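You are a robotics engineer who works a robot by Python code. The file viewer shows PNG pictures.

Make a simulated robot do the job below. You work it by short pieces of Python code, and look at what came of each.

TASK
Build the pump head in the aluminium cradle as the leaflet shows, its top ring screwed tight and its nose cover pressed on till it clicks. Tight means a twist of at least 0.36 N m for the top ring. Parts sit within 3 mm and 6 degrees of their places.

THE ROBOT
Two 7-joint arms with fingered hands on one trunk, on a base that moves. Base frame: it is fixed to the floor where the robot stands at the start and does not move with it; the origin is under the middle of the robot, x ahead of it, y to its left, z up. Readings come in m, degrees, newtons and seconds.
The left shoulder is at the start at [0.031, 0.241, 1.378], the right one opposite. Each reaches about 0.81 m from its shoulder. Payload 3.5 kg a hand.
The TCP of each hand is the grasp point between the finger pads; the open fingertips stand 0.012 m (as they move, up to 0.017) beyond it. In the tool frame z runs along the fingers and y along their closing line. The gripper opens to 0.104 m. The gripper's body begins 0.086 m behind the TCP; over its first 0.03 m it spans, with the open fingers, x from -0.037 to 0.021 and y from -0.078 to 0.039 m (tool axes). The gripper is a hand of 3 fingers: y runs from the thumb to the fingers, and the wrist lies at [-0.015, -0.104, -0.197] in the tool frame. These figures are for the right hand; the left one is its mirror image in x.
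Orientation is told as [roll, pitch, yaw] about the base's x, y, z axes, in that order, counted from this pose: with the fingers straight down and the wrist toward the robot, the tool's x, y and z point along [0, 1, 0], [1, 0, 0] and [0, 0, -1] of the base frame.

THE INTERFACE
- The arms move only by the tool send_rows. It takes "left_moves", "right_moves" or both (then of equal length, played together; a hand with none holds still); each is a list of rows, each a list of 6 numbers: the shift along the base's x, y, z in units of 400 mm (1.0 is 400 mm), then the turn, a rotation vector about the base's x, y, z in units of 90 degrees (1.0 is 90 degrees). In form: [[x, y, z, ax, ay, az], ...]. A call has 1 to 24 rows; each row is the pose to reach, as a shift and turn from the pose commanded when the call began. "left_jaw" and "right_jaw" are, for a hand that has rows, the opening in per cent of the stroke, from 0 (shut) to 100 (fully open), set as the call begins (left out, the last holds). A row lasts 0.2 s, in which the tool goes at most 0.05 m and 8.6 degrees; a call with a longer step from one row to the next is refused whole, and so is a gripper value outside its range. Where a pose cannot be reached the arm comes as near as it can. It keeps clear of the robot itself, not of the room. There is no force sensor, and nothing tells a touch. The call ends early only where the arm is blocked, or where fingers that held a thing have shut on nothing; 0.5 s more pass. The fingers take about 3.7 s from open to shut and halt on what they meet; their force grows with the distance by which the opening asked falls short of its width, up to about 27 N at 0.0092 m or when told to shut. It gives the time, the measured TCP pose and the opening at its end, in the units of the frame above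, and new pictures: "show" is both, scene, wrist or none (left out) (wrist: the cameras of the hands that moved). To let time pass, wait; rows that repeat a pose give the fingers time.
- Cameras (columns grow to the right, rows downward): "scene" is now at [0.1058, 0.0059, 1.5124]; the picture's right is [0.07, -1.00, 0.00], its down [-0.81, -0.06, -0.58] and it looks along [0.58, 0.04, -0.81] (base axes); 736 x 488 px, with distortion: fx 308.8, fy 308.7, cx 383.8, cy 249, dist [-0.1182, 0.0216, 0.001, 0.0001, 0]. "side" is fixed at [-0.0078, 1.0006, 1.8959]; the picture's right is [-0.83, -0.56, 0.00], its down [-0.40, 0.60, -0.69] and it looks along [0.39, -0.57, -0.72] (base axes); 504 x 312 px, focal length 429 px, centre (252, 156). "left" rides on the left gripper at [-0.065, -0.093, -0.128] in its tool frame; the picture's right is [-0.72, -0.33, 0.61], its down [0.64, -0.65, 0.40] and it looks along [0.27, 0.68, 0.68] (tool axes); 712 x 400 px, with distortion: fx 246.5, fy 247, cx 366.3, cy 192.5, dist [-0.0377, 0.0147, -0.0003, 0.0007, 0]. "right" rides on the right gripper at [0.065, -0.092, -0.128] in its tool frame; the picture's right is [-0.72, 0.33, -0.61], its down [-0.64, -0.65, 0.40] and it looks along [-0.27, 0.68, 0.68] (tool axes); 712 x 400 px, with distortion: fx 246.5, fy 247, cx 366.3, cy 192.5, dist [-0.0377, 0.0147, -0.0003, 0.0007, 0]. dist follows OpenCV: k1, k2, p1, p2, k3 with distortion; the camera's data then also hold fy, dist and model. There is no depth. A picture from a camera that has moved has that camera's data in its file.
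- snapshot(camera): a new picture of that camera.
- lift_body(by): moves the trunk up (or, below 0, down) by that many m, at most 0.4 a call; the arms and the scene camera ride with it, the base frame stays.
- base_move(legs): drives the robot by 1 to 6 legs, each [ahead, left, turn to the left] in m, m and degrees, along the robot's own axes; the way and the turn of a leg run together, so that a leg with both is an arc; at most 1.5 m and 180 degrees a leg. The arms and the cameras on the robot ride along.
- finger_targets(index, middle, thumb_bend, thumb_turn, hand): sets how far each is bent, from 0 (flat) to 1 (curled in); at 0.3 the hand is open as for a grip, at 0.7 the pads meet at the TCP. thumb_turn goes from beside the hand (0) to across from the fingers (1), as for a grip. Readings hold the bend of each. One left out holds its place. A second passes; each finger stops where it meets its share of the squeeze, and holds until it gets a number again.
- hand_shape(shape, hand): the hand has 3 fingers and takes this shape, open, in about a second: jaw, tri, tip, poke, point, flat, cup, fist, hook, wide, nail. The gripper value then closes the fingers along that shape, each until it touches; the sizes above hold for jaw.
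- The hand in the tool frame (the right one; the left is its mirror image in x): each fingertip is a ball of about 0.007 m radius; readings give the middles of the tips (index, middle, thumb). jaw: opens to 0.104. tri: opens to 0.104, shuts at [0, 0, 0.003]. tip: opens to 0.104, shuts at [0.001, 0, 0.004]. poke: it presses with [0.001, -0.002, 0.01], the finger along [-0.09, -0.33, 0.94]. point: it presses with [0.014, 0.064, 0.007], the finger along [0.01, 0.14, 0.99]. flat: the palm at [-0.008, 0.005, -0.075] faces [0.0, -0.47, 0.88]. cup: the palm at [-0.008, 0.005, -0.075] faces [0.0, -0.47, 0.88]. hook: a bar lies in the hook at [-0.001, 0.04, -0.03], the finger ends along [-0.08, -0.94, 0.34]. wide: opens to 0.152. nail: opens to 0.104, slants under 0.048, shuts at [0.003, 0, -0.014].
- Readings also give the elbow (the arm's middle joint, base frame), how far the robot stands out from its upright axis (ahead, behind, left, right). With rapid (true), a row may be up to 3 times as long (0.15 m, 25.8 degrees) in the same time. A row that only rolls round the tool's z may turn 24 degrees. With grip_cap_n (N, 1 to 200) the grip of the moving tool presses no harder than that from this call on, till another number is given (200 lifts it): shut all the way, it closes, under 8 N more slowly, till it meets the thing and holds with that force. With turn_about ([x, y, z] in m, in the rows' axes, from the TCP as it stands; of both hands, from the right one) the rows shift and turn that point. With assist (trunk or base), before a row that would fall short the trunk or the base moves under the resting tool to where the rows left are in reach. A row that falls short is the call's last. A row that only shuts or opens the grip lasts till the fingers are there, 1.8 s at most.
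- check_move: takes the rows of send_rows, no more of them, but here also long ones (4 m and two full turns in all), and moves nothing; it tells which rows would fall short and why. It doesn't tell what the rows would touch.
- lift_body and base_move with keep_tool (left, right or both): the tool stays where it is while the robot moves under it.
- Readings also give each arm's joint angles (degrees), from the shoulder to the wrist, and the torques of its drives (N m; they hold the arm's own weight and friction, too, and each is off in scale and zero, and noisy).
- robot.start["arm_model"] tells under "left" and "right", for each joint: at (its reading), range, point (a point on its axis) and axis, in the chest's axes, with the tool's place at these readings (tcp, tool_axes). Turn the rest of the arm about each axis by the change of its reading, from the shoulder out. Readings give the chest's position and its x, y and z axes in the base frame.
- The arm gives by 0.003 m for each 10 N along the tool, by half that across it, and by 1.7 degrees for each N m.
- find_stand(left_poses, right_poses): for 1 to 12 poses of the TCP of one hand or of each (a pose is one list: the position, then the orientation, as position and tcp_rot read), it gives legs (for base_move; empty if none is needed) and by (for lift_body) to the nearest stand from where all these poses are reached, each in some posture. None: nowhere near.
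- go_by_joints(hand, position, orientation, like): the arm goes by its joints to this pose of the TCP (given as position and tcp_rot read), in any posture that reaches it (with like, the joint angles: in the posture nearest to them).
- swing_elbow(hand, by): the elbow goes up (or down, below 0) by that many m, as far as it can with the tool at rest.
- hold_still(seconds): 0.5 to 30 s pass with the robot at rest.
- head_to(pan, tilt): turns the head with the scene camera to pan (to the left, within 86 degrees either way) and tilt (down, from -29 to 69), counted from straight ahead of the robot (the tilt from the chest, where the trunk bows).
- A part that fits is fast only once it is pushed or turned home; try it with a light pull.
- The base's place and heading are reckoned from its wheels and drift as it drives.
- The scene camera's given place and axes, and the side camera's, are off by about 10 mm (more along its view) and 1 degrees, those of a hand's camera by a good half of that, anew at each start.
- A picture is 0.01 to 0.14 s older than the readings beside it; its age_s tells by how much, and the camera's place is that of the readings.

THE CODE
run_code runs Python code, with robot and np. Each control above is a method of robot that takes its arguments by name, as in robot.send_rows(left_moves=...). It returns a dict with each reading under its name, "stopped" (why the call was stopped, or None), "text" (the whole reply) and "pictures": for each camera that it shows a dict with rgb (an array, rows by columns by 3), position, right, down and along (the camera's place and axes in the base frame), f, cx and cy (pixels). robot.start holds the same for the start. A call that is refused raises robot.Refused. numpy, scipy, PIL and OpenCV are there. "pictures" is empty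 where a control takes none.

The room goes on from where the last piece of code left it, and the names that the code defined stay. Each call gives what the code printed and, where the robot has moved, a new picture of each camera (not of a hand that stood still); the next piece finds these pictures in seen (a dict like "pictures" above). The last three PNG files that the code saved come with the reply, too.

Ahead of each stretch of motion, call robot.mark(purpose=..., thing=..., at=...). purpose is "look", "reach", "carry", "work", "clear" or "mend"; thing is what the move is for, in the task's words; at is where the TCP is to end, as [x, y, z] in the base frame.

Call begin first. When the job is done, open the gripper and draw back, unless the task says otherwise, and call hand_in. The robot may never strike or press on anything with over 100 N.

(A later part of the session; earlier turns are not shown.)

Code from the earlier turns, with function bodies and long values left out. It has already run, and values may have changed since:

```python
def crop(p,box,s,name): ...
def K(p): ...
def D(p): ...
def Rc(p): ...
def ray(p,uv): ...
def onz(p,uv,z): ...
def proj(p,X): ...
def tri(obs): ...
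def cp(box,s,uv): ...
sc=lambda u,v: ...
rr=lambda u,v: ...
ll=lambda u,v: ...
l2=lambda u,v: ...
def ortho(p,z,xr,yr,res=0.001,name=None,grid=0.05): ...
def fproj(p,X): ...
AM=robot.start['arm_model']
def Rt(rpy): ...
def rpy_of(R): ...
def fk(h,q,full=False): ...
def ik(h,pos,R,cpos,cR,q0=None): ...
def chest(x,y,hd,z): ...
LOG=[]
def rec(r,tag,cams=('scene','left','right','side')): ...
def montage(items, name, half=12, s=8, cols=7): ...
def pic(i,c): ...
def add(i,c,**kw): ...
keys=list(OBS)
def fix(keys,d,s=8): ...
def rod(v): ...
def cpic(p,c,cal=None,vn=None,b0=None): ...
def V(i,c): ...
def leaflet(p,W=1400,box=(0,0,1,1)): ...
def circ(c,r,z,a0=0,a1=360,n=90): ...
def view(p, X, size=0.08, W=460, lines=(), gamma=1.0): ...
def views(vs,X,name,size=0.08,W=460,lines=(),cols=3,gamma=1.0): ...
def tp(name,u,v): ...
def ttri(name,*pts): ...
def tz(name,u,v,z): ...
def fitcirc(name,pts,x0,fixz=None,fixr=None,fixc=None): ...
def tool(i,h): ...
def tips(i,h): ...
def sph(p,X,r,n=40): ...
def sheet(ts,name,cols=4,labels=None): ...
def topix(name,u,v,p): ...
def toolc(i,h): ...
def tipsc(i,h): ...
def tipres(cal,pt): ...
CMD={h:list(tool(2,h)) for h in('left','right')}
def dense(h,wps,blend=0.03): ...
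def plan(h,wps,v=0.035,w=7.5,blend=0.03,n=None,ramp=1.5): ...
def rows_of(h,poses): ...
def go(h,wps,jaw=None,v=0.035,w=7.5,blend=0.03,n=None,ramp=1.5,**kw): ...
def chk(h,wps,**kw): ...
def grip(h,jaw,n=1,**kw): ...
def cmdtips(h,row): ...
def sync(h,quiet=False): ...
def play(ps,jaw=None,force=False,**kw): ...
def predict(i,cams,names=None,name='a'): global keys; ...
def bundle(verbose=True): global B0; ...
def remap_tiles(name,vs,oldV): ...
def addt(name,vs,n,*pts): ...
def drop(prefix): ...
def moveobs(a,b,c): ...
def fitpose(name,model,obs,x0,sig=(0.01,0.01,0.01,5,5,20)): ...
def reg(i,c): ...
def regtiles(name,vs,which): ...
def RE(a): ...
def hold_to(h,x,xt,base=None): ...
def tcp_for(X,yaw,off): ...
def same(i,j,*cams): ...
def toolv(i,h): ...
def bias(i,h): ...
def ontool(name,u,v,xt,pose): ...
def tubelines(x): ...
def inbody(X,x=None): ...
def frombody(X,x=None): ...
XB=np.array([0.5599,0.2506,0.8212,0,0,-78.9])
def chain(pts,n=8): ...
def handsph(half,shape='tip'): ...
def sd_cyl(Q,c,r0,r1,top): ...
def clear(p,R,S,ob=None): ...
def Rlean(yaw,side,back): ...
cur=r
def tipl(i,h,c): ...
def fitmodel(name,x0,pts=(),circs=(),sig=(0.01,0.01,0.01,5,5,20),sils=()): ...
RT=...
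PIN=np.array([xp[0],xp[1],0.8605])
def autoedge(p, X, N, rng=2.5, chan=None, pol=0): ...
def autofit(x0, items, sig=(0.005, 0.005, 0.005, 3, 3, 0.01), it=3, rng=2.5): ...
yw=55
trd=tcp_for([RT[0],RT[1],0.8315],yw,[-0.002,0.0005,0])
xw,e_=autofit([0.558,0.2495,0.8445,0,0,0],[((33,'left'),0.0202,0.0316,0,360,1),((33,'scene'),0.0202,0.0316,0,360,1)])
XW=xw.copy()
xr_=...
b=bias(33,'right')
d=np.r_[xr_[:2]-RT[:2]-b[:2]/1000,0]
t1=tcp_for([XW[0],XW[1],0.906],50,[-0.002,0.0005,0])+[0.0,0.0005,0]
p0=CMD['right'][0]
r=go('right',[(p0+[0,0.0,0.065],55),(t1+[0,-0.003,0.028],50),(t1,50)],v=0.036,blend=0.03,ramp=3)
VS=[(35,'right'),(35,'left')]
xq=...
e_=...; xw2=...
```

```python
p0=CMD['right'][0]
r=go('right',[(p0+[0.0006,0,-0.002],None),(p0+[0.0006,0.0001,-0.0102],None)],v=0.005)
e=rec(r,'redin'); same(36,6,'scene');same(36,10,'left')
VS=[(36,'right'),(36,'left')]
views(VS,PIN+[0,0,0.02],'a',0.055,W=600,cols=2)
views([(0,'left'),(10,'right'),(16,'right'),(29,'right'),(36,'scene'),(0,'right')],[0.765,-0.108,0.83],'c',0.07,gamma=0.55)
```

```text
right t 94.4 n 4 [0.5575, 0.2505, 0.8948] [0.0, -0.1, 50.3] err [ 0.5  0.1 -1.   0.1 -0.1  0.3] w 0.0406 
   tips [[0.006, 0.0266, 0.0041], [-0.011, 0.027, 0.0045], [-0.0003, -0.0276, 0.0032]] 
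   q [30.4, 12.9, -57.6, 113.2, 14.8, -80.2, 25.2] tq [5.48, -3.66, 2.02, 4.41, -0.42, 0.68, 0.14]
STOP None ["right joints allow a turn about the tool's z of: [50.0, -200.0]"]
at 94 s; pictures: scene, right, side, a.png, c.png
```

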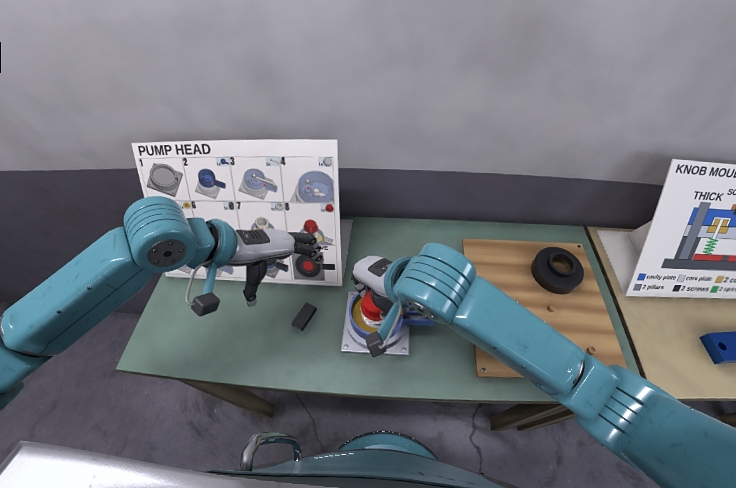

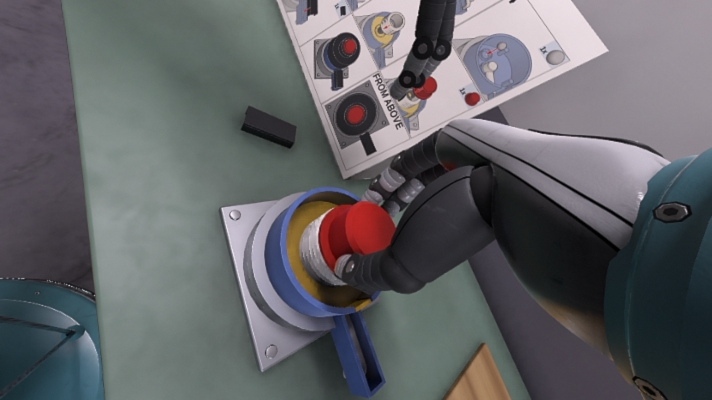

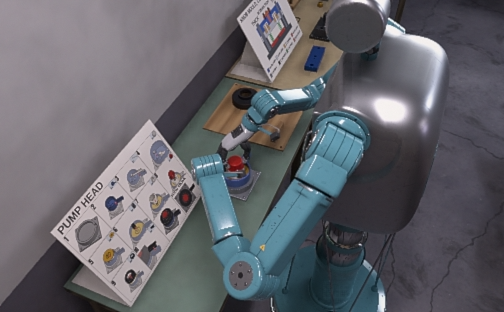

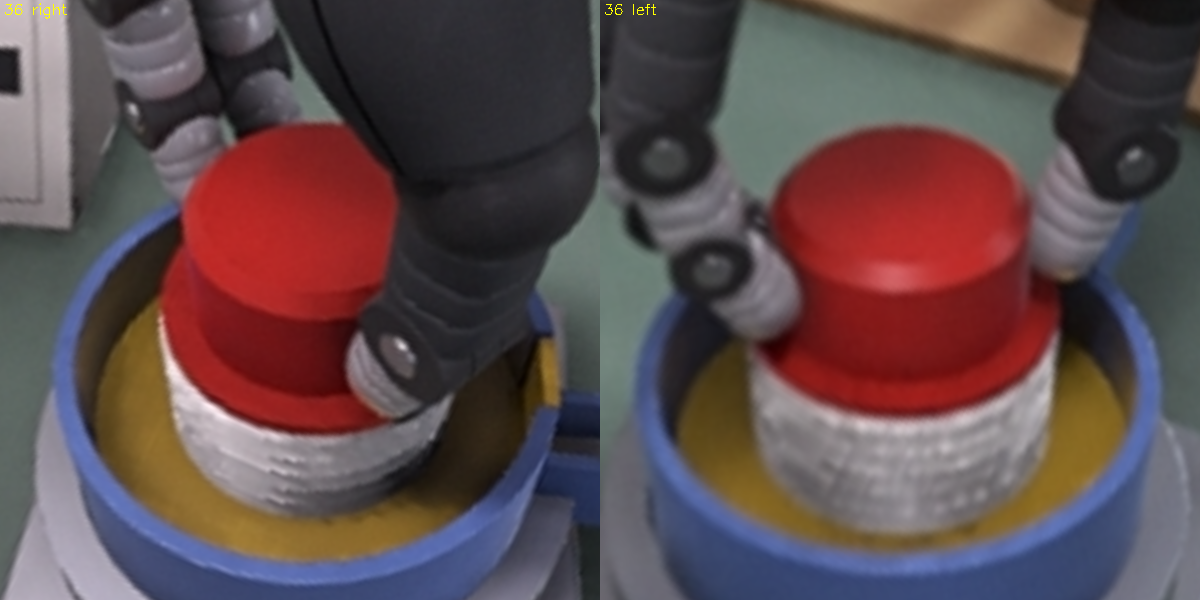

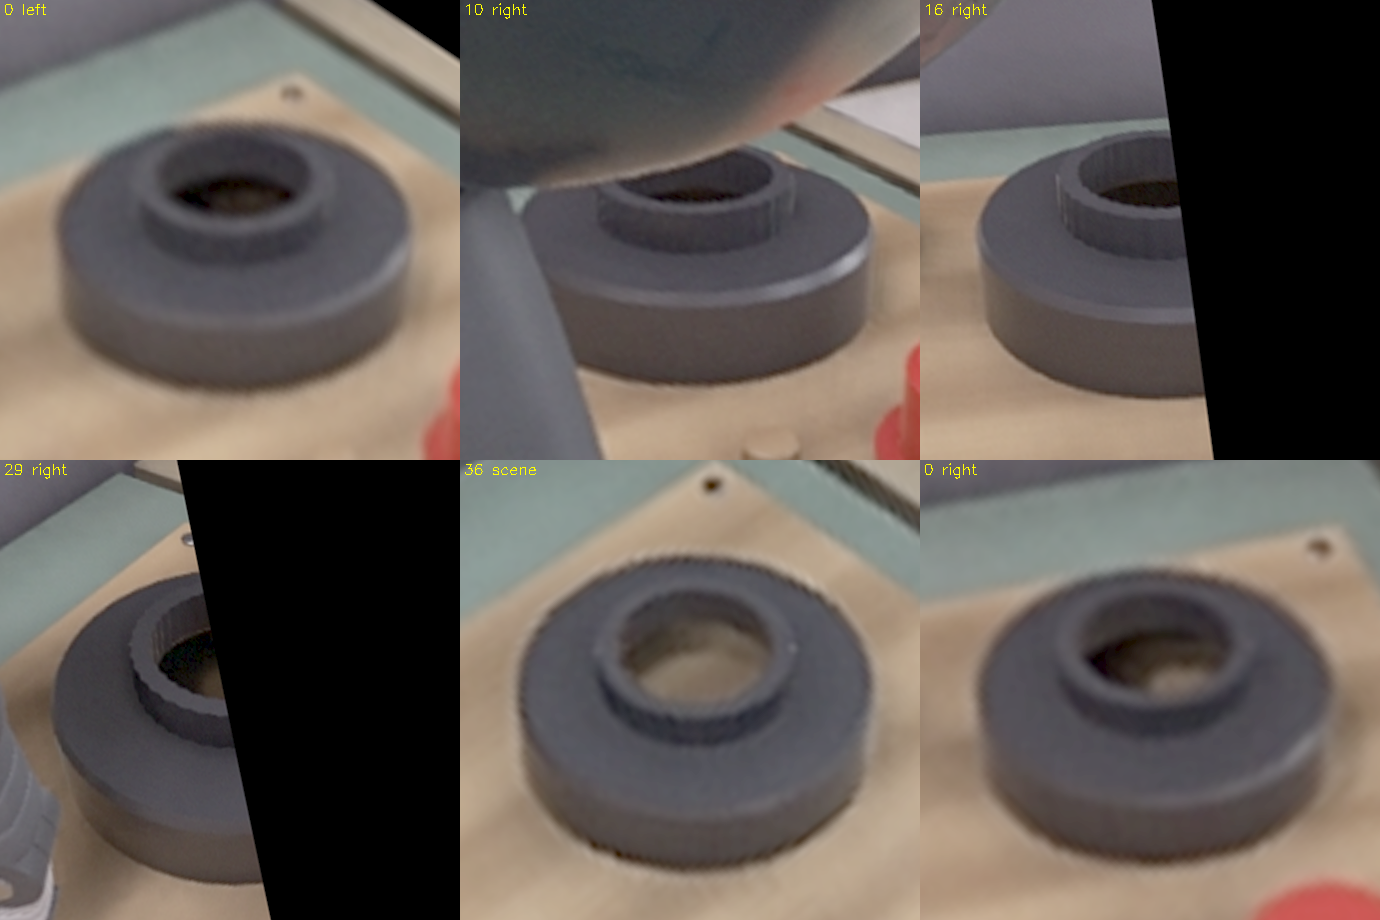

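```python
KB,e_=fitcirc('c',[(234,390),(100,345),(696,384),(820,357),(1170,398),(1020,350),(250,884),(110,822),(696,872),(570,825),(820,822),(1155,863),(1030,820)],[0.765,-0.108,0.808,0.053],fixz=0.8075);print('bottom',KB,e_)
KS,e_=fitcirc('c',[(56,225),(412,225),(234,328),(873,228),(696,305),(977,235),(1165,323),(51,705),(235,834),(517,690),(875,690),(696,822),(977,695),(1335,695),(1155,808)],[0.765,-0.108,0.835,0.053]);print('shoulder',KS,e_)
KT,e_=fitcirc('c',[(595,185),(797,185),(696,216),(1056,174),(1160,218),(129,650),(228,716),(596,648),(797,648),(696,718),(1057,637),(1255,637),(1155,706),(134,180),(335,180),(234,230)],[0.765,-0.108,0.85,0.03]);print('collar top',KT,e_)
print('collar in',*fitcirc('c',[(616,180),(776,180),(696,204),(1077,170),(1160,206),(151,648),(225,700),(618,645),(774,645),(696,703),(696,589),(1080,637),(1232,637)],[0.765,-0.108,0.85,0.024],fixz=KT[2]))
print('collar base',*fitcirc('c',[(696,251),(1160,259),(232,747),(696,744),(1155,736),(234,263)],KT,fixc=KT[:2],fixr=KT[3]))
c0=np.array([XW[0],XW[1],0.89])
for y1 in (110,140,170): chk('right',[(c0,y1)],w=20)
for y1 in (0,-20): chk('right',[(c0,y1)],w=20)
print(cur['right_elbow'],cur['left_elbow'])
```

```text
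bottom [ 0.7621 -0.1091  0.8075  0.0494] [-1.8 -0.7  0.8  0.6 -0.1 -2.1  2.4 -0.1  1.9  1.4 -0.6 -0.6 -1.1  0. ]
shoulder [ 0.7646 -0.1096  0.8329  0.0541] [ 0.1 -0.4 -0.7 -0.5  0.4 -1.  -1.2  0.5  0.4 -0.2  0.6  1.5 -0.2  0.5  0.2]
collar top [ 0.7662 -0.1104  0.8482  0.0301] [ 1.1  1.3  2.7 -0.  -3.1 -0.4  0.2 -0.7  0.8  0.6 -0.1 -0.6 -0.5  0.2  0.  -1.6]
collar in [ 0.7659 -0.11    0.8482  0.0234] [ 0.6  1.4  0.7  0.4 -3.6 -0.   0.7 -0.8  0.8  0.9 -0.1 -0.6 -0.4  0. ]
collar base [ 0.7662 -0.1104  0.8366  0.0301] [ 1.  -0.7  1.   0.5 -0.3 -1.3  0.   0.   0. ]
5 every row is in reach
right fingertips at the last pose, as now bent (base frame): [[0.544, 0.271, 0.886], [0.56, 0.278, 0.886], [0.568, 0.223, 0.887]]
7 every row is in reach
right fingertips at the last pose, as now bent (base frame): [[0.535, 0.261, 0.886], [0.545, 0.275, 0.886], [0.58, 0.231, 0.887]]
8 every row is in reach
right fingertips at the last pose, as now bent (base frame): [[0.532, 0.248, 0.886], [0.534, 0.264, 0.886], [0.586, 0.244, 0.887]]
5 every row is in reach
right fingertips at the last pose, as now bent (base frame): [[0.584, 0.255, 0.886], [0.586, 0.238, 0.886], [0.531, 0.249, 0.887]]
6 every row is in reach
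right fingertips at the last pose, as now bent (base frame): [[0.585, 0.246, 0.886], [0.58, 0.23, 0.886], [0.532, 0.259, 0.887]]
[0.4309, -0.0935, 1.004] [0.2389, 0.6296, 1.0825]
at 94 s; pictures: scene, side
```

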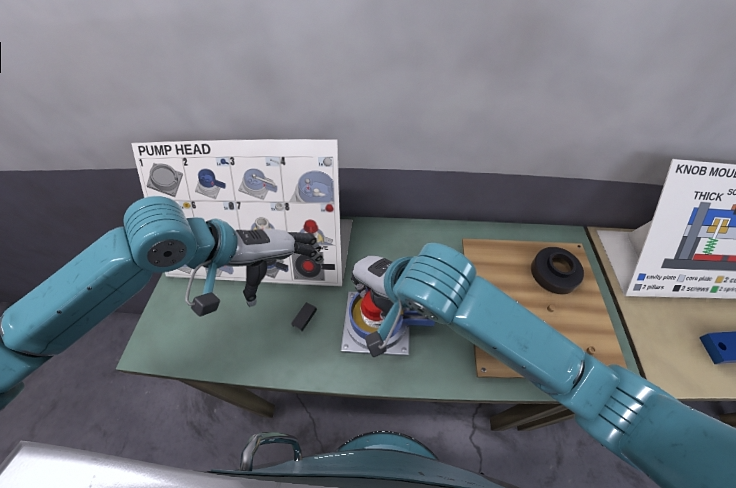

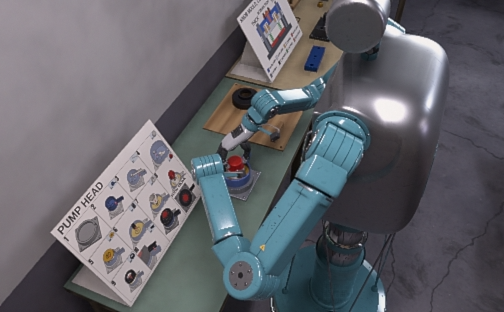

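```python
KC=np.array([0.7652,-0.1098]); yw=62
tk=tcp_for([KC[0],KC[1],0.848],yw,[-0.002,0.0005,0]); p0=CMD['right'][0]
path=[(p0+[0,0,0.045],None),(tk+[-0.008,0.012,0.065],yw),(tk+[0,0,0.02],yw)]
chk('right',path+[(tk,yw)],v=0.04)
robot.mark(purpose='clear',thing='red button',at=(p0+[0,0,0.045]).tolist())
r=grip('right',54)
robot.mark(purpose='reach',thing='top ring',at=tk.tolist())
r=go('right',path,v=0.04,ramp=2.5,jaw=72,blend=0.022)
e=rec(r,'overring'); same(37,6,'scene');same(37,10,'left')
predict(-1,['right'],['bFR','bNL','kFL'],name='b')
sheet([view(V(37,'right'),[KC[0],KC[1],0.835],0.065,700,[],gamma=0.55),view(V(37,'left'),PIN+[0,0,0.015],0.06,700),view(V(37,'scene'),[KC[0],KC[1],0.835],0.065,700,gamma=0.55),view(V(37,'scene'),PIN+[0,0,0.015],0.06,700)],'a',2)
```

```text
14 every row is in reach
right fingertips at the last pose, as now bent (base frame): [[0.77, -0.083, 0.844], [0.786, -0.09, 0.844], [0.75, -0.134, 0.845]]
right t 95.6 n 1 [0.5573, 0.2508, 0.8945] [0.0, 0.0, 50.3] err [ 0.3  0.4 -1.3  0.   0.   0.3] w 0.0543 
   tips [[0.0063, 0.0349, 0.0037], [-0.0111, 0.0348, 0.0037], [0.0002, -0.0365, 0.0037]] 
   q [30.4, 12.9, -57.7, 113.1, 14.8, -80.2, 25.3] tq [5.71, -3.11, 2.41, 4.67, -0.26, 0.65, 0.13]
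STOP None ["right joints allow a turn about the tool's z of: [50.0, -200.0]"]
right t 99.0 n 15 [0.764, -0.1082, 0.8662] [-0.1, 0.2, 62.2] err [ 0.8  1.1 -1.8 -0.2  0.   0.2] w 0.0751 
   tips [[0.0067, 0.045, 0.0042], [-0.0106, 0.0443, 0.0041], [-0.0007, -0.0457, 0.0027]] 
   q [36.7, 46.2, -29.4, 70.7, 81.9, -63.8, -54.8] tq [6.8, 9.95, 3.29, 3.85, 0.54, 0.43, 0.13]
STOP None ["right joints allow a turn about the tool's z of: [190.0, -40.0]"]
at 99 s; pictures: scene, right, side, b.png, a.png
```

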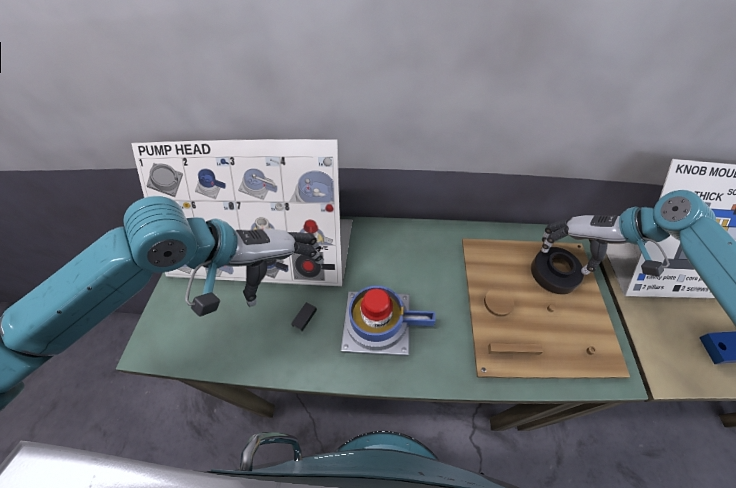

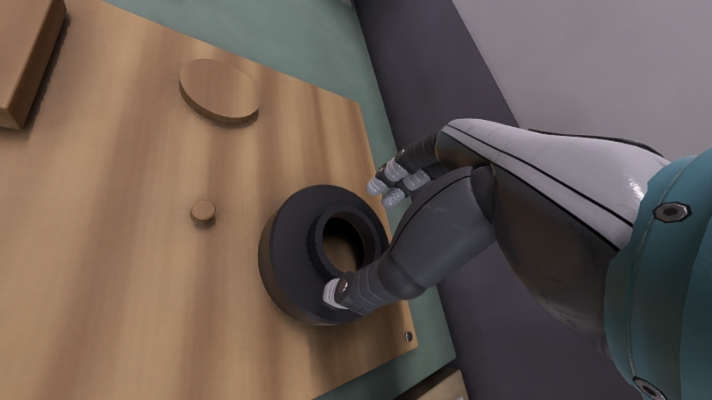

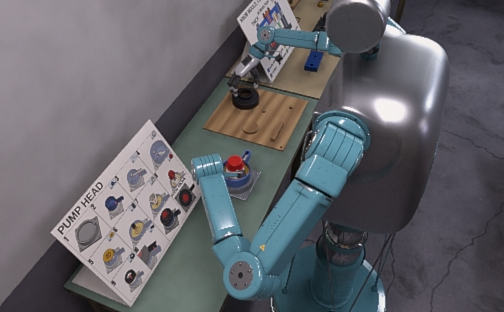

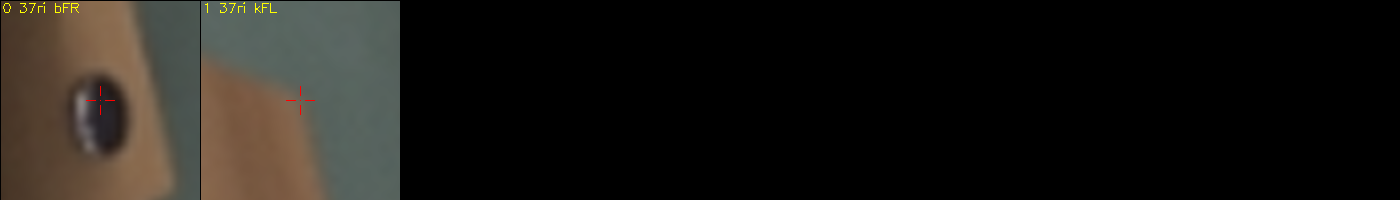

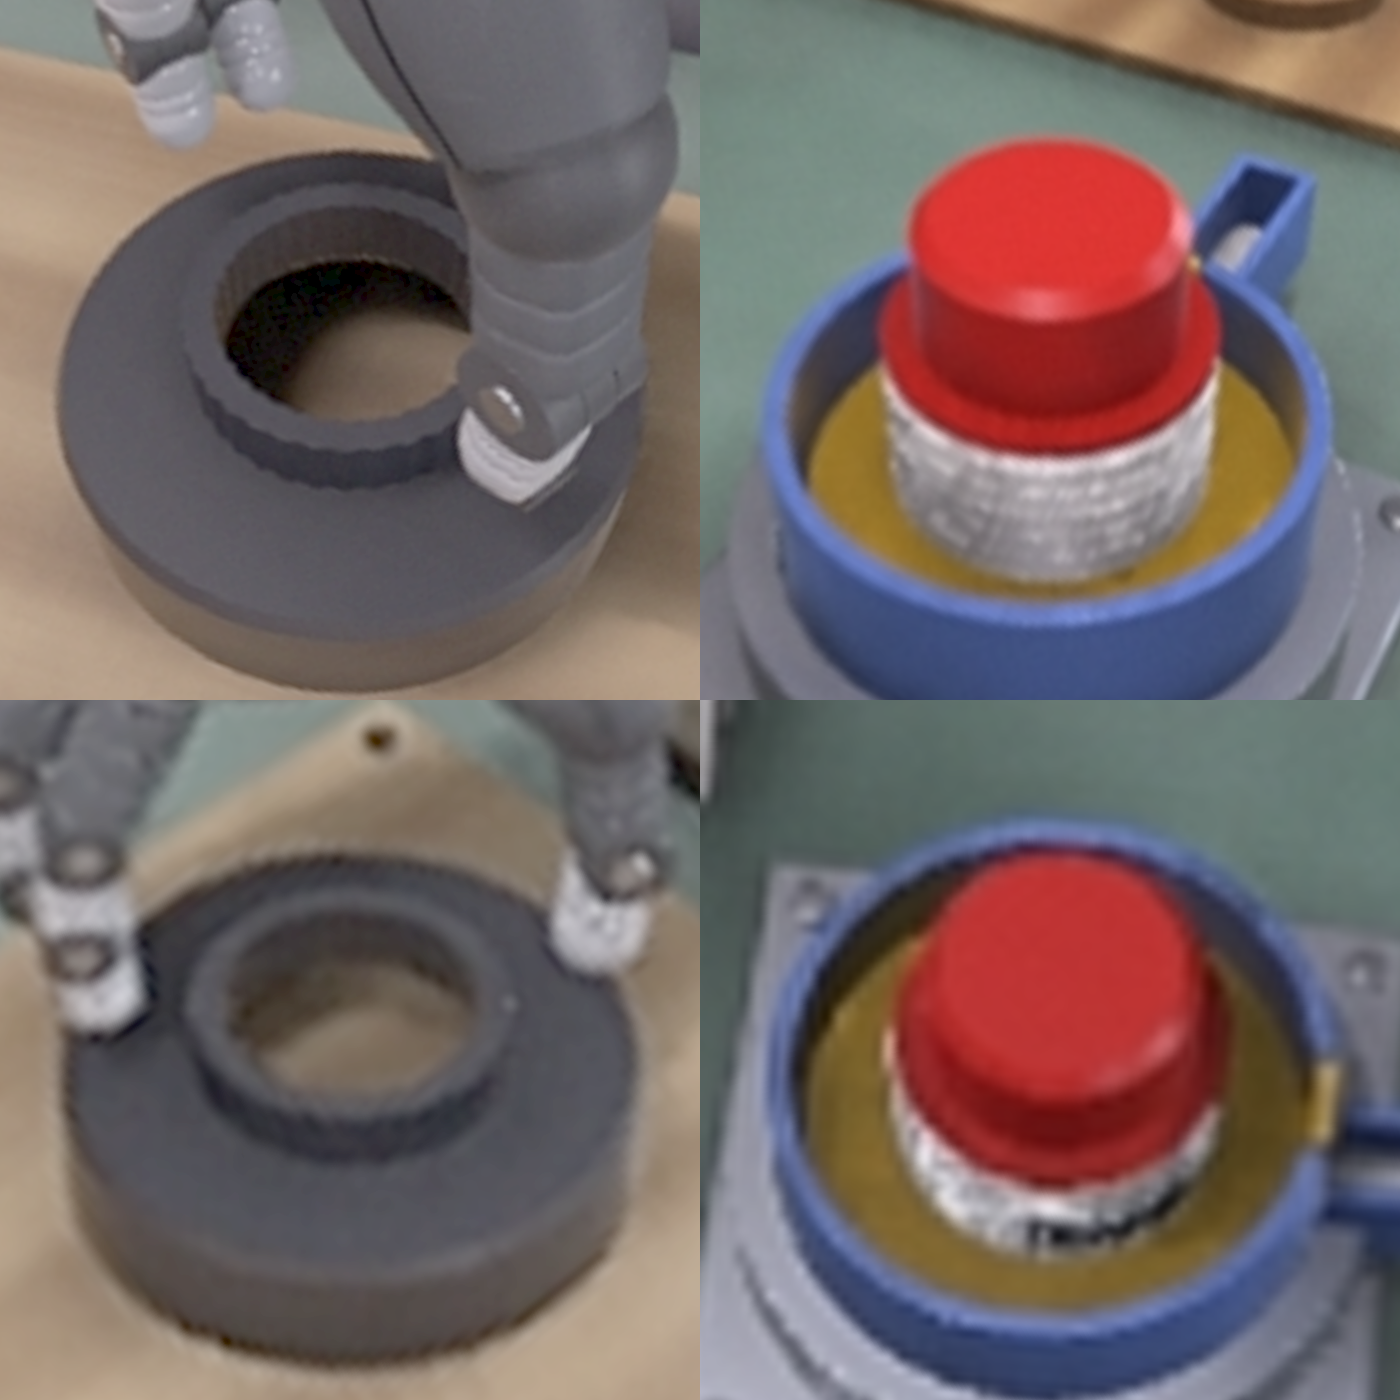

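```python
fix(keys,{0:(0,15),1:(2,-4)})
VS=[(37,'right'),(37,'left'),(37,'scene'),(37,'scene')]; regtiles('a',VS,[(37,'right')]); b=bias(37,'right')
print('hole',*fitcirc('a',[(212,310),(350,202),(350,422),(250,237),(250,385),(222,1005),(478,1005),(350,911),(350,1099)],[0.765,-0.11,0.85,0.024]))
print('collar',*fitcirc('a',[(180,315),(350,182),(350,452),(228,410),(184,1005),(517,1005),(350,886),(350,1123)],[0.765,-0.11,0.85,0.03]))
print('collar base',*fitcirc('a',[(350,488),(235,448),(350,1163),(235,1128),(470,1125)],[0.765,-0.11,0.836,0.03],fixr=0.03,fixc=KC))
print('shoulder',*fitcirc('a',[(55,400),(350,641),(140,568),(560,568),(646,400),(57,1075),(640,1075),(350,1288)],[0.765,-0.11,0.833,0.053]))
print('bottom',*fitcirc('a',[(350,693),(180,640),(520,640),(350,1370),(170,1320),(530,1320)],[0.765,-0.11,0.807,0.053],fixr=0.0535))
print('hole depth',*fitcirc('a',[(350,260)],[0.765,-0.11,0.836,0.03],fixr=0.024,fixc=KC))
BT,e_=fitcirc('a',[(905,232),(1196,232),(1050,322),(950,296),(1150,296),(921,995),(1202,995),(1061,1115)],[0.558,0.249,0.9,0.023]);print('button shoulder',BT,e_)
print('flange',*fitcirc('a',[(878,335),(1223,335),(1050,452),(890,1035),(1233,1035),(1061,1186)],[0.558,0.249,0.877,0.029]))
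xr,e_=autofit(XB,[((37,'left'),0.0465,0.0425,30,230,-1,(1,0,-1)),((37,'scene'),0.0465,0.0425,90,260,-1,(1,0,-1))],sig=(0.003,0.003,0.001,.1,.1,.01));print('rim',xr,e_)
xq,e_=autofit([0.5585,0.249,0.876,0,0,0],[((37,'left'),0.0285,0.0,45,215,-1,(1,-1,0)),((37,'scene'),0.0285,0.0,110,280,-1,(1,-1,0))],sig=(0.003,0.003,0.003,.1,.1,.01));print('flange',xq,e_)
```

```text
reg 37 right [ 1.   1.3 -1. ] [-0.01 -0.03 -0.11] [ 0.1 -0.2 -0.1  0.3]
seen-cmd right [ 1.81  0.99 -1.64 -0.25  0.02  0.35]
hole [ 0.7648 -0.109   0.8489  0.0238] [-0.3  1.   0.   0.1 -0.7 -0.8  0.2 -0.5  0.9]
collar [ 0.7656 -0.1097  0.8481  0.0301] [ 0.   0.2 -0.8 -0.5 -0.1  0.9 -0.3  0.6]
collar base [ 0.7652 -0.1098  0.8372  0.03  ] [-0.6 -0.4  0.3  0.1  0.3 -0.   0.   0. ]
shoulder [ 0.7653 -0.1092  0.8316  0.0542] [ 0.2 -0.4 -0.3 -0.4  0.4 -0.3  0.3  0.5]
bottom [ 0.7647 -0.1096  0.8077  0.0535] [-0.   0.   0.   0.2 -0.1 -0.1 -0. ]
hole depth [ 0.7652 -0.1098  0.8332  0.024 ] [0. 0. 0. 0.]
button shoulder [0.5586 0.2481 0.9008 0.0234] [ 0.3 -0.2 -0.  -0.  -0.4 -0.2 -0.2  0.8]
flange [0.5593 0.2484 0.8789 0.0292] [-0.3  0.7  0.6 -0.   0.2 -1.2]
rim [  0.5601   0.2489   0.8203  -0.0019  -0.0612 -79.    ] [(32, -0.05, 0.66), (28, -0.92, 0.76)]
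flange [ 0.5596  0.2484  0.8775 -0.0151 -0.0116 -0.    ] [(28, 0.2, 0.45), (28, -0.35, 0.31)]
at 99 s; pictures: none, as the robot has not moved
```

```python
KC=np.array([0.765,-0.1094]); tk=tcp_for([KC[0],KC[1],0.8484],yw,[-0.002,0.0005,0])-np.array([1.5,0.6,-1.2])/1000
robot.mark(purpose='reach',thing='top ring',at=tk.tolist())
r=go('right',[(tk,yw)],v=0.008,jaw=68)
r=grip('right',30,grip_cap_n=18)
e=rec(r,'ringgrip'); same(38,6,'scene');same(38,10,'left')
def ringl(x): 
    T=lambda Q:np.array(Q)@RE(x[3:]).T+x[:3]
    return [T(circ((0,0),0.0238,0.0414,n=40)),T(circ((0,0),0.054,0.0242,n=60)),T(circ((0,0),0.0537,0,n=60))]
views([(38,'right'),(38,'scene')],[KC[0],KC[1],0.835],'a',0.065,W=600,cols=2,lines=ringl(np.array([KC[0],KC[1],0.8075,0,0,0])),gamma=0.6)
```

```text
right t 100.1 n 4 [0.7627, -0.1091, 0.8491] [-0.1, 0.2, 62.1] err [ 1.2  0.4 -0.5 -0.2  0.   0.1] w 0.071 
   tips [[0.0059, 0.0428, 0.005], [-0.0105, 0.0428, 0.0039], [0.0001, -0.0435, 0.003]] 
   q [36.0, 44.8, -29.5, 68.0, 81.8, -62.3, -57.2] tq [7.62, 8.87, 3.3, 3.48, 0.64, 0.35, 0.08]
STOP None ["right joints allow a turn about the tool's z of: [190.0, -40.0]"]
right t 101.3 n 1 [0.7629, -0.1092, 0.8494] [-0.1, 0.2, 62.1] err [ 1.4  0.3 -0.2 -0.2  0.   0.1] w 0.051 
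   tips [[0.0054, 0.0341, 0.0036], [-0.0115, 0.0335, 0.0039], [0.0005, -0.0337, 0.0028]] 
   q [36.0, 44.8, -29.5, 68.1, 81.8, -62.3, -57.2] tq [7.26, 8.96, 3.71, 3.2, 0.7, 0.26, 0.06]
STOP None ["right joints allow a turn about the tool's z of: [190.0, -40.0]"]
at 101 s; pictures: scene, right, side, a.png
```

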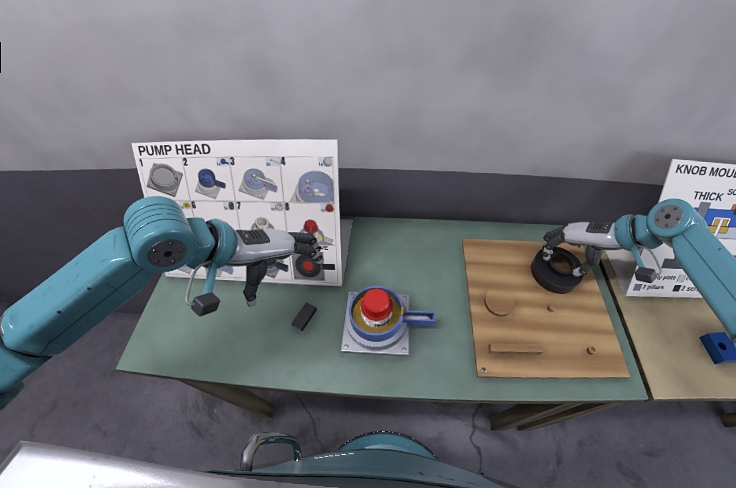

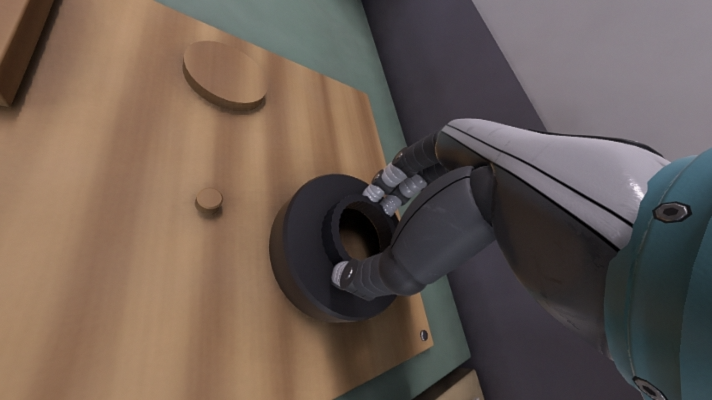

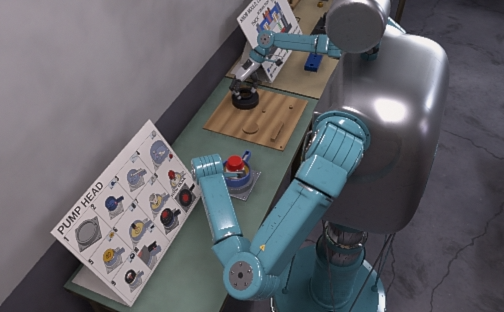

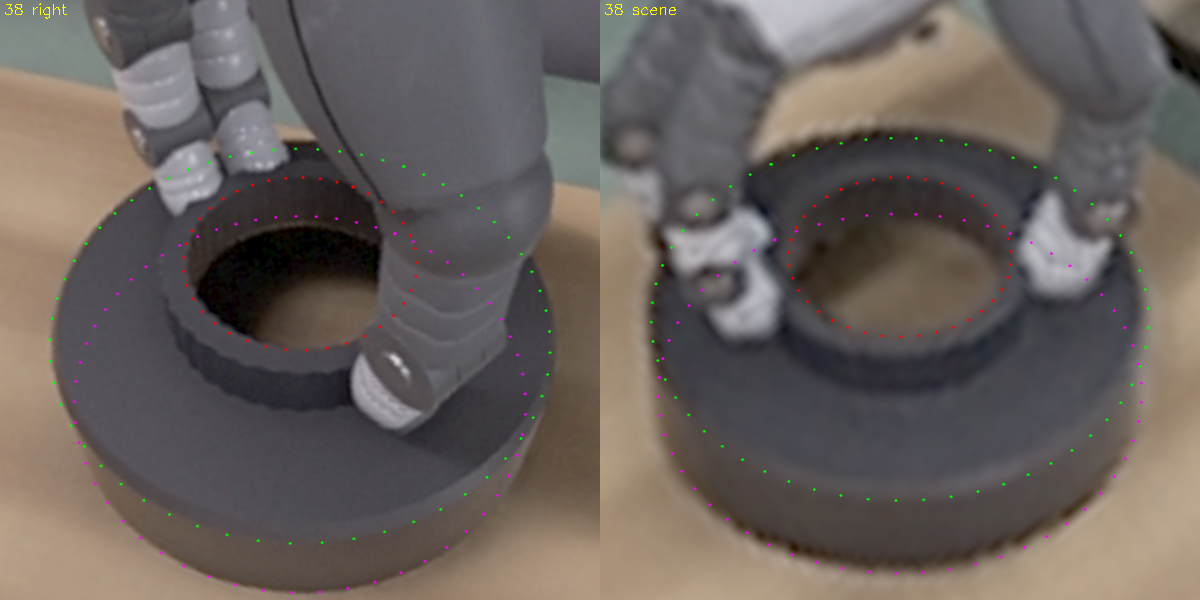

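```python
AX=np.array([0.5594,0.2487]); OFF=np.array([-0.0025,0.0005,0])
t1=tcp_for([AX[0],AX[1],0.925],155,OFF)
robot.mark(purpose='carry',thing='top ring',at=[float(t1[0]),float(t1[1]),0.895])
p0=CMD['right'][0]
r=go('right',[(p0+[0,0.0,0.03],62),(p0+[-0.04,0.06,0.11],78),(t1+[0,0,0.05],155),(t1,155)],v=0.032,w=7.5,blend=0.025,ramp=2.5)
e=rec(r,'ringover'); same(39,6,'scene');same(39,10,'left')
predict(-1,['right'],['cNL','cNR','cFR','cFL','lBR','bNL'],name='b')
VS=[(39,'right'),(39,'left'),(39,'scene')]
views(VS,[AX[0],AX[1],0.89],'a',0.07,W=660,cols=2,gamma=0.65)
```

```text
right t 105.4 n 19 [0.5583, 0.2462, 0.9248] [0.0, 0.3, 155.1] err [-0.5 -0.  -0.2 -0.1 -0.3  0.1] w 0.05 
   tips [[0.0075, 0.0333, 0.0042], [-0.0115, 0.0335, 0.0039], [0.0006, -0.0343, 0.0033]] 
   q [61.8, 6.0, -67.5, 73.6, 90.0, -92.3, -83.1] tq [8.61, -2.61, 3.83, 3.23, 0.83, 0.07, 0.03]
STOP None ["right joints allow a turn about the tool's z of: [160.0, -100.0]"]
at 105 s; pictures: scene, right, side, b.png, a.png
```

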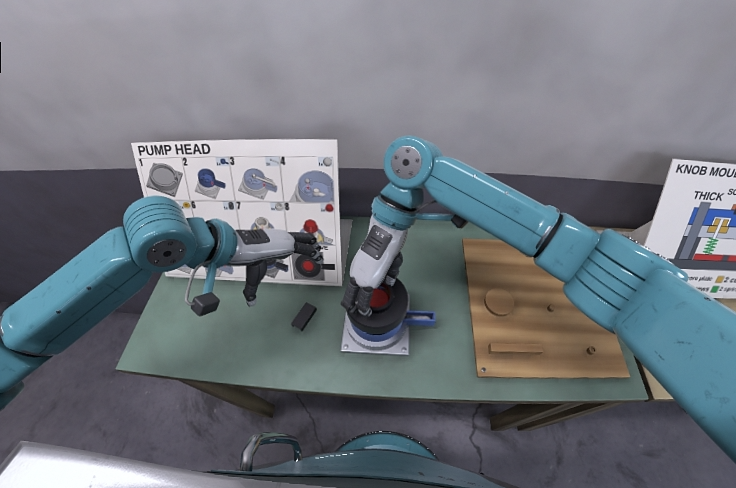

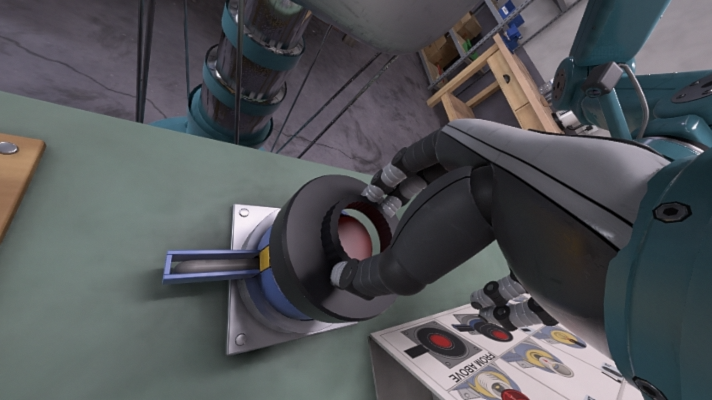

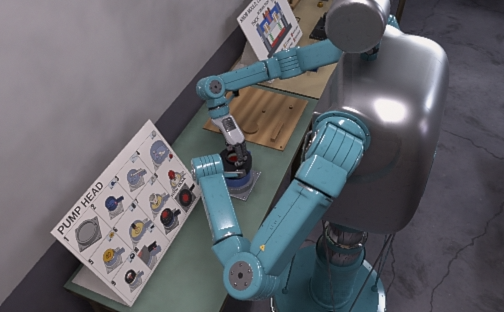

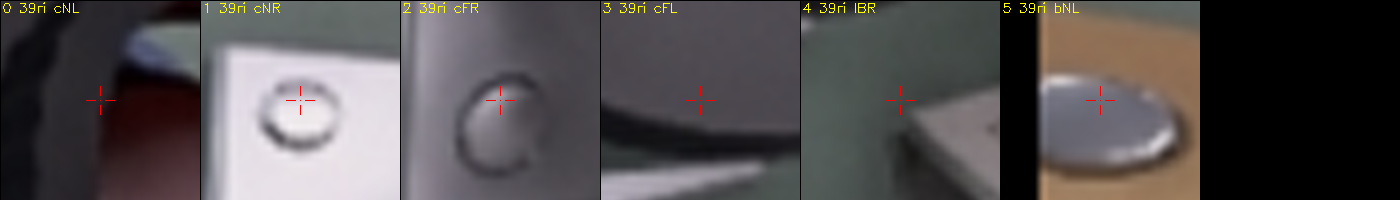

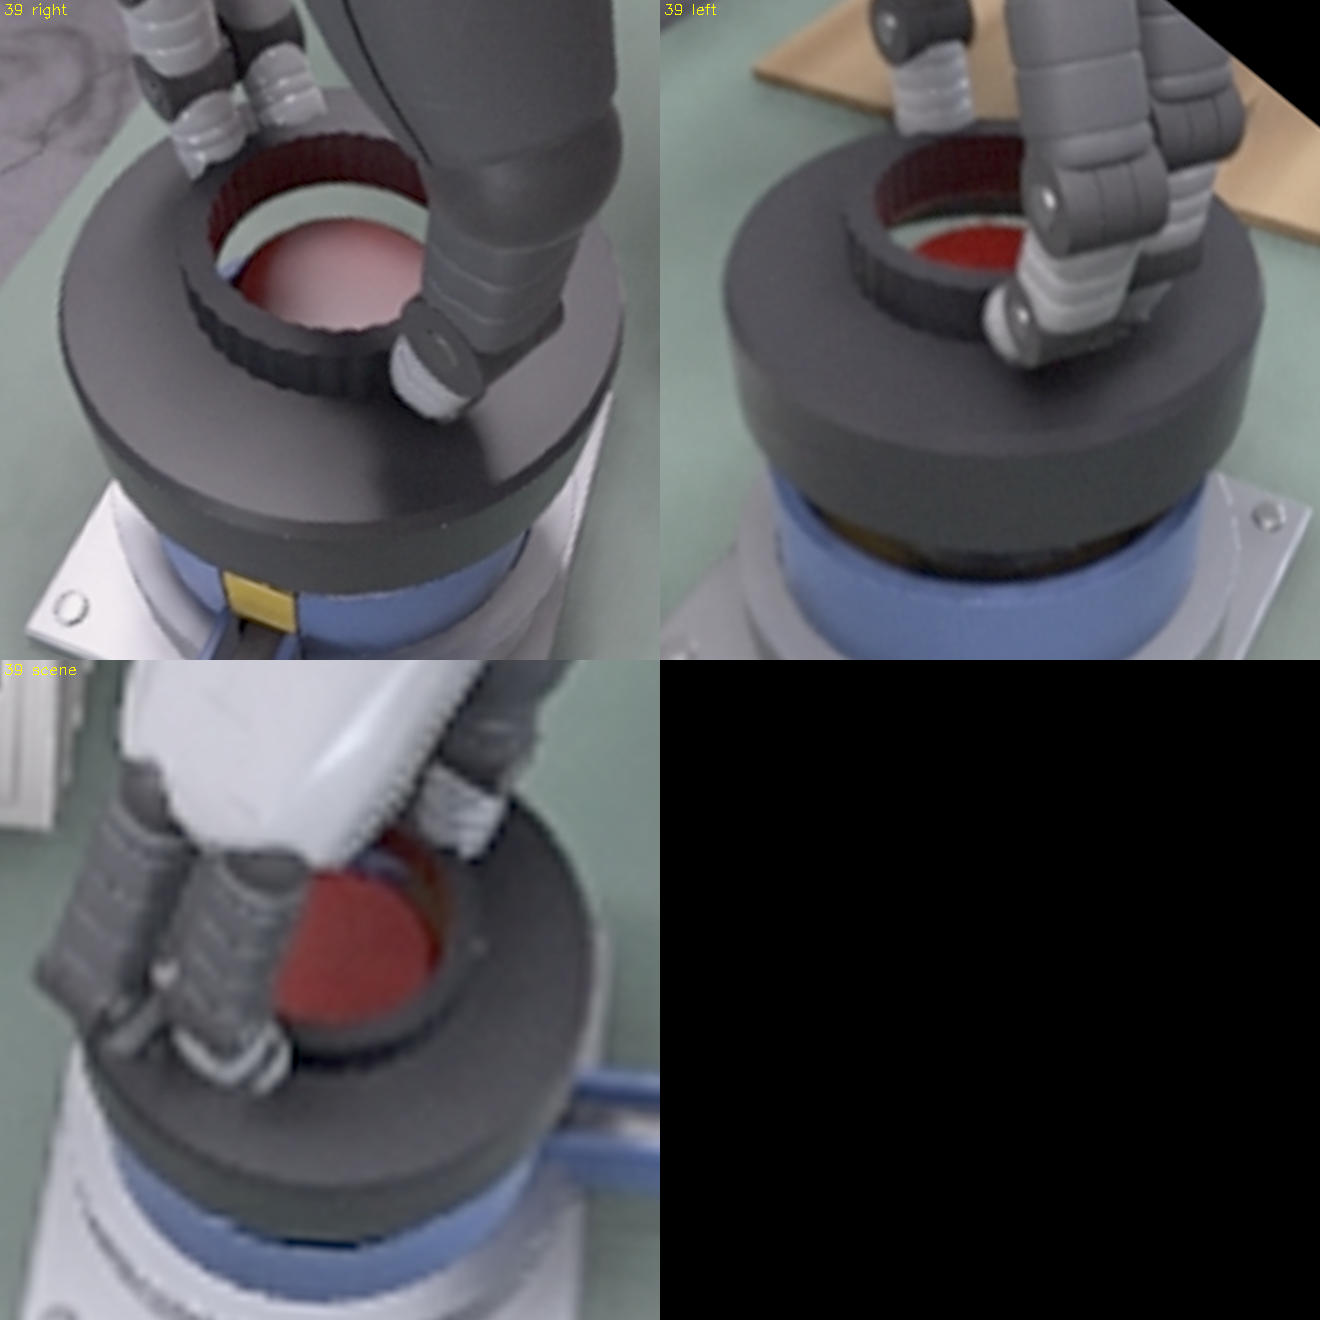

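```python
fix(keys,{0:None,1:(0,15),2:(1,24),3:None,4:(10,14),5:None})
regtiles('a',VS,[(39,'right')]); bias(39,'right')
xk,e_=fitmodel('a',[AX[0],AX[1],0.884,0,0,0],circs=[(0.0540,0.0242,[(58,310),(625,310),(341,541),(130,455),(560,450),(722,290),(1266,290),(994,454),(594,960),(330,1188)]),(0.0537,0,[(341,596),(200,563),(490,558),(994,556),(850,523),(1140,522),(330,1240)]),(0.0238,0.0414,[(207,232),(341,133),(341,331),(875,200),(994,134),(990,270),(330,1023)])],sig=(.01,.01,.01,3,3,.01));print(xk,e_)
xr2,e_=fitmodel('a',xr,circs=[(0.0465,0.0425,[(994,581),(850,543),(1140,541)])],sils=[(0.0498,[(770,480),(1209,480),(114,1135),(538,1165)])],sig=(.003,.003,.001,.1,.1,.01));print('body',xr2,e_)
p,R=toolv(39,'right'); print('ring in tool',(xk[:3]+RE(xk[3:])@[0,0,0.041]-p)@R)
views(VS,[AX[0],AX[1],0.89],'c',0.07,W=660,cols=2,gamma=0.65,lines=ringl(xk)+[circ(BT,0.021,0.9035,n=40),circ(xr,0.0498,0.8632)])
```

```text
reg 39 right [-1.5  0.  -0.8] [ 0.08 -0.02  0.17] [ 0.  -0.1  0.2 -0.1 -0.3  0.2]
seen-cmd right [ 1.74 -0.09 -0.75 -0.16  0.03  0.18]
[ 0.5596  0.2483  0.882  -0.0428  0.226   0.    ] [ 0.4  1.8  0.1 -1.4 -0.5 -0.   1.6 -0.9  0.2 -2.   0.6  0.8  1.3  1.6  0.4  1.3 -0.   0.1  0.5  0.3 -1.5 -0.1 -0.3  0.3]
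body [  0.559    0.2487   0.8217   0.0011  -0.0471 -79.    ] [-0.4 -0.2  0.5  0.6  0.   0.4  0.4]
ring in tool [-0.0017  0.0017  0.0013]
at 105 s; pictures: c.png
```

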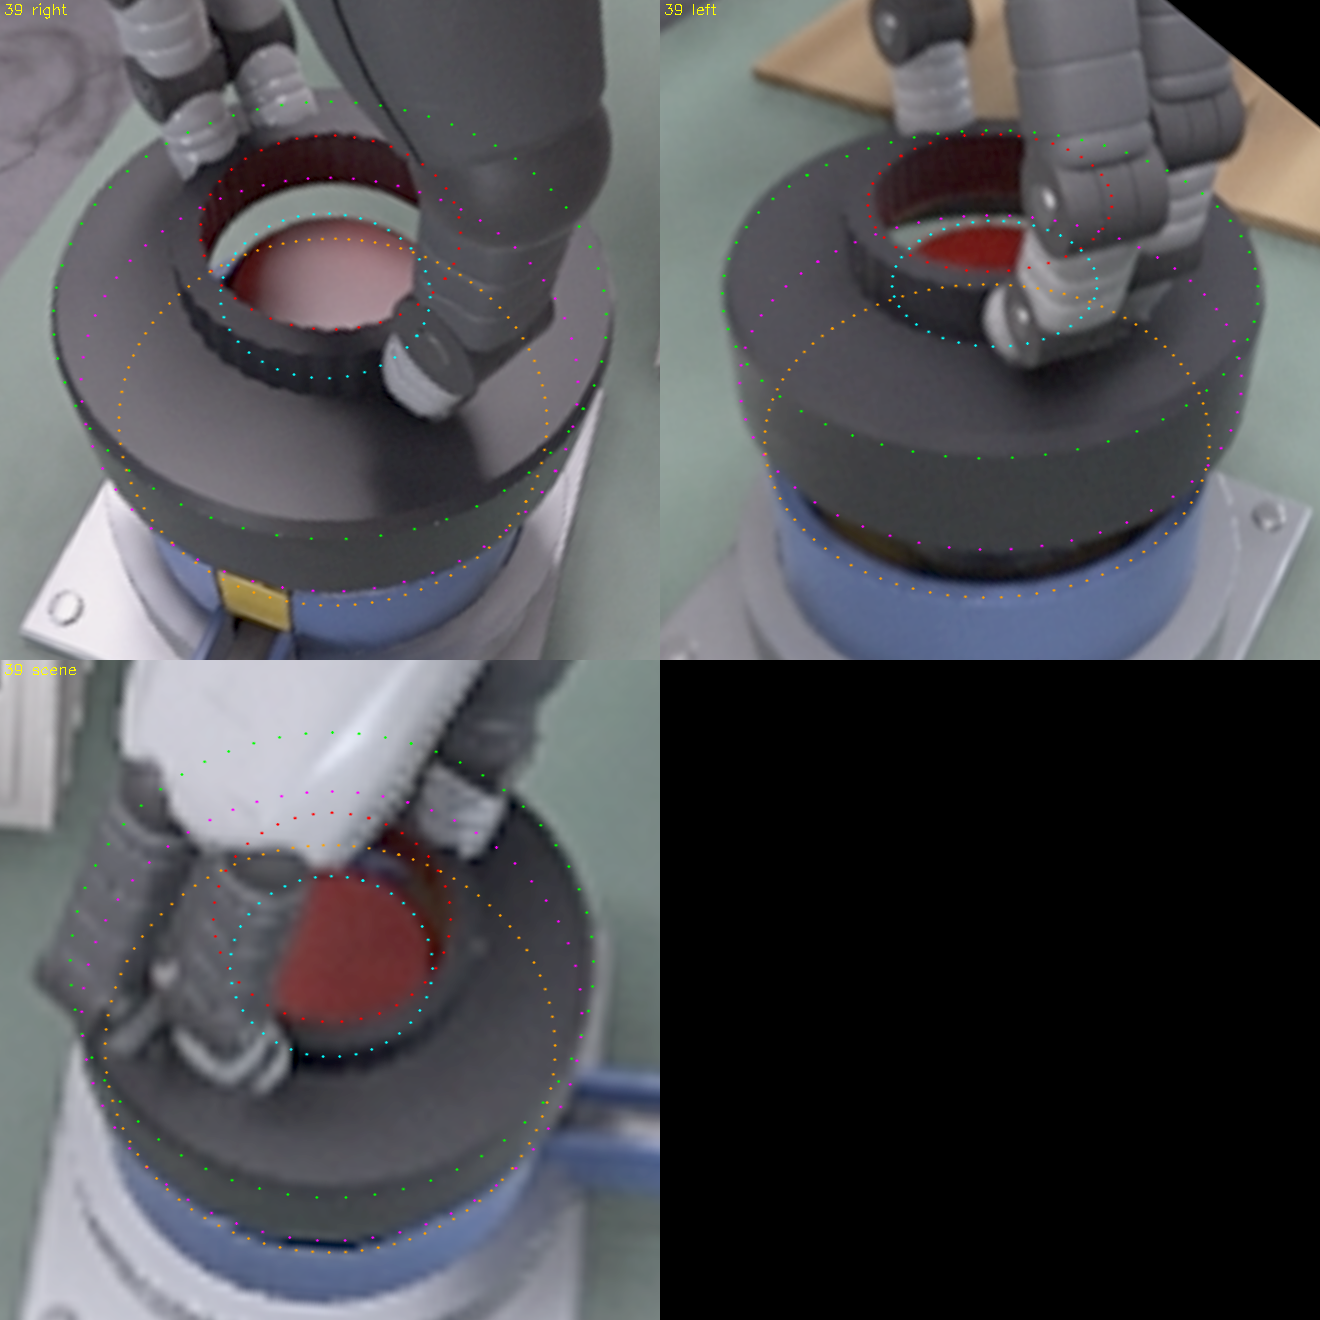

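```python
def kin(h,e):
    m=AM[h]; q=e[h+'_joint angles']; cR=np.array(e['chest axes']).T; R=np.eye(3); t=np.zeros(3); P_=[];A=[];Rs=[]
    for i in range(7):
        a=np.array(m['axis'][i]);a=a/np.linalg.norm(a);p=np.array(m['point'][i])
        P_.append(cR@(R@p+t));A.append(cR@R@a)
        Ri=rod(a*np.radians(q[i]-m['at'][i])); t=R@(p-Ri@p)+t; R=R@Ri; Rs.append(cR@R)
    return np.array(P_),np.array(A),Rs,cR@(R@np.array(m['tcp'])+t)
def greg(h,e):
    P_,A,Rs,T_=kin(h,e); g=np.array([0,0,9.81]); cols=[]
    for l in (2,4,6):
        cols.append([A[j]@np.cross(P_[l]-P_[j],g) if j<=l else 0 for j in range(7)])
        for k in range(3): cols.append([A[j]@np.cross(Rs[l][:,k]*0.1,g) if j<=l else 0 for j in range(7)])
    return np.c_[np.array(cols).T,np.eye(7)*0.1]
SG=np.array([0.35,0.5,0.2,0.25,0.08,0.08,0.04])
def gfit(h,es):
    X=np.concatenate([greg(h,e)/SG[:,None] for e in es]);y=np.concatenate([np.array(e[h+'_joint torques'])/SG for e in es])
    w=np.linalg.solve(X.T@X+np.eye(X.shape[1])*0.1,X.T@y); print('res sd',((y-X@w).reshape(-1,7)*SG).std(0).round(3)); return w
GW={'right':gfit('right',[e for i,e in enumerate(LOG) if i not in(5,11,14,15,24)])}
def wrench(h,e,show=True):
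    P_,A,Rs,T_=kin(h,e); J=np.array([np.r_[np.cross(A[j],T_-P_[j]),A[j]] for j in range(7)]); r_=(np.array(e[h+'_joint torques'])-greg(h,e)@GW[h])
    Jw=J/SG[:,None]; H=Jw.T@Jw+np.diag(1/np.array([20,20,30,.5,.5,1])**2); w=np.linalg.solve(H,Jw.T@(r_/SG))
    if show: print('hand exerts F',w[:3].round(1),'M',w[3:].round(2),'+-',np.sqrt(np.diag(np.linalg.inv(H))).round(2),'res',r_.round(2))
    return w
wrench('right',LOG[39]);wrench('right',LOG[14])
p0=CMD['right'][0]
r=go('right',[(p0+[-0.0003,0.0004,-0.003],None),(p0+[-0.0003,0.0004,-0.026],None)],v=0.005)
wrench('right',r)
e=rec(r,'ringon'); same(40,6,'scene');same(40,10,'left')
VS=[(40,'right'),(40,'left'),(40,'scene')]
xk1=xk+[-0.0003,0.0004,-0.026,0,0,0]
views(VS,[AX[0],AX[1],0.87],'a',0.07,W=660,cols=2,gamma=0.65,lines=ringl(xk1))
```

```text
res sd [0.836 1.285 0.219 0.339 0.075 0.087 0.034]
hand exerts F [-1.6  0.5 -1.7] M [ 0.16 -0.05 -0.02] +- [1.11 1.41 0.62 0.27 0.25 0.17] res [-1.97 -1.18  0.03  0.19  0.08  0.09 -0.07]
hand exerts F [-0.6  0.6 -0.2] M [-0.26  0.48 -0.03] +- [0.79 1.42 0.82 0.25 0.17 0.16] res [-0.62 -0.22 -0.43 -0.39  0.56 -0.34  0.05]
right t 107.0 n 7 [0.5591, 0.2473, 0.9012] [-0.1, 0.2, 155.0] err [ 0.6  0.7  2.2  0.  -0.2  0. ] w 0.0496 
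   tips [[0.0075, 0.0333, 0.0042], [-0.0115, 0.0335, 0.0039], [0.0006, -0.0343, 0.0033]] 
   q [60.1, 5.2, -68.4, 70.5, 88.5, -90.5, -86.1] tq [6.97, -1.85, 2.23, 3.01, 0.45, -0.25, 0.21]
STOP None ["right joints allow a turn about the tool's z of: [170.0, -100.0]"]
hand exerts F [-4.  -1.  -4.8] M [ 0.08 -0.46 -0.23] +- [1.13 1.41 0.66 0.27 0.27 0.17] res [-3.42 -0.28 -1.41 -0.08 -0.3  -0.19  0.11]
at 107 s; pictures: scene, right, side, a.png
```

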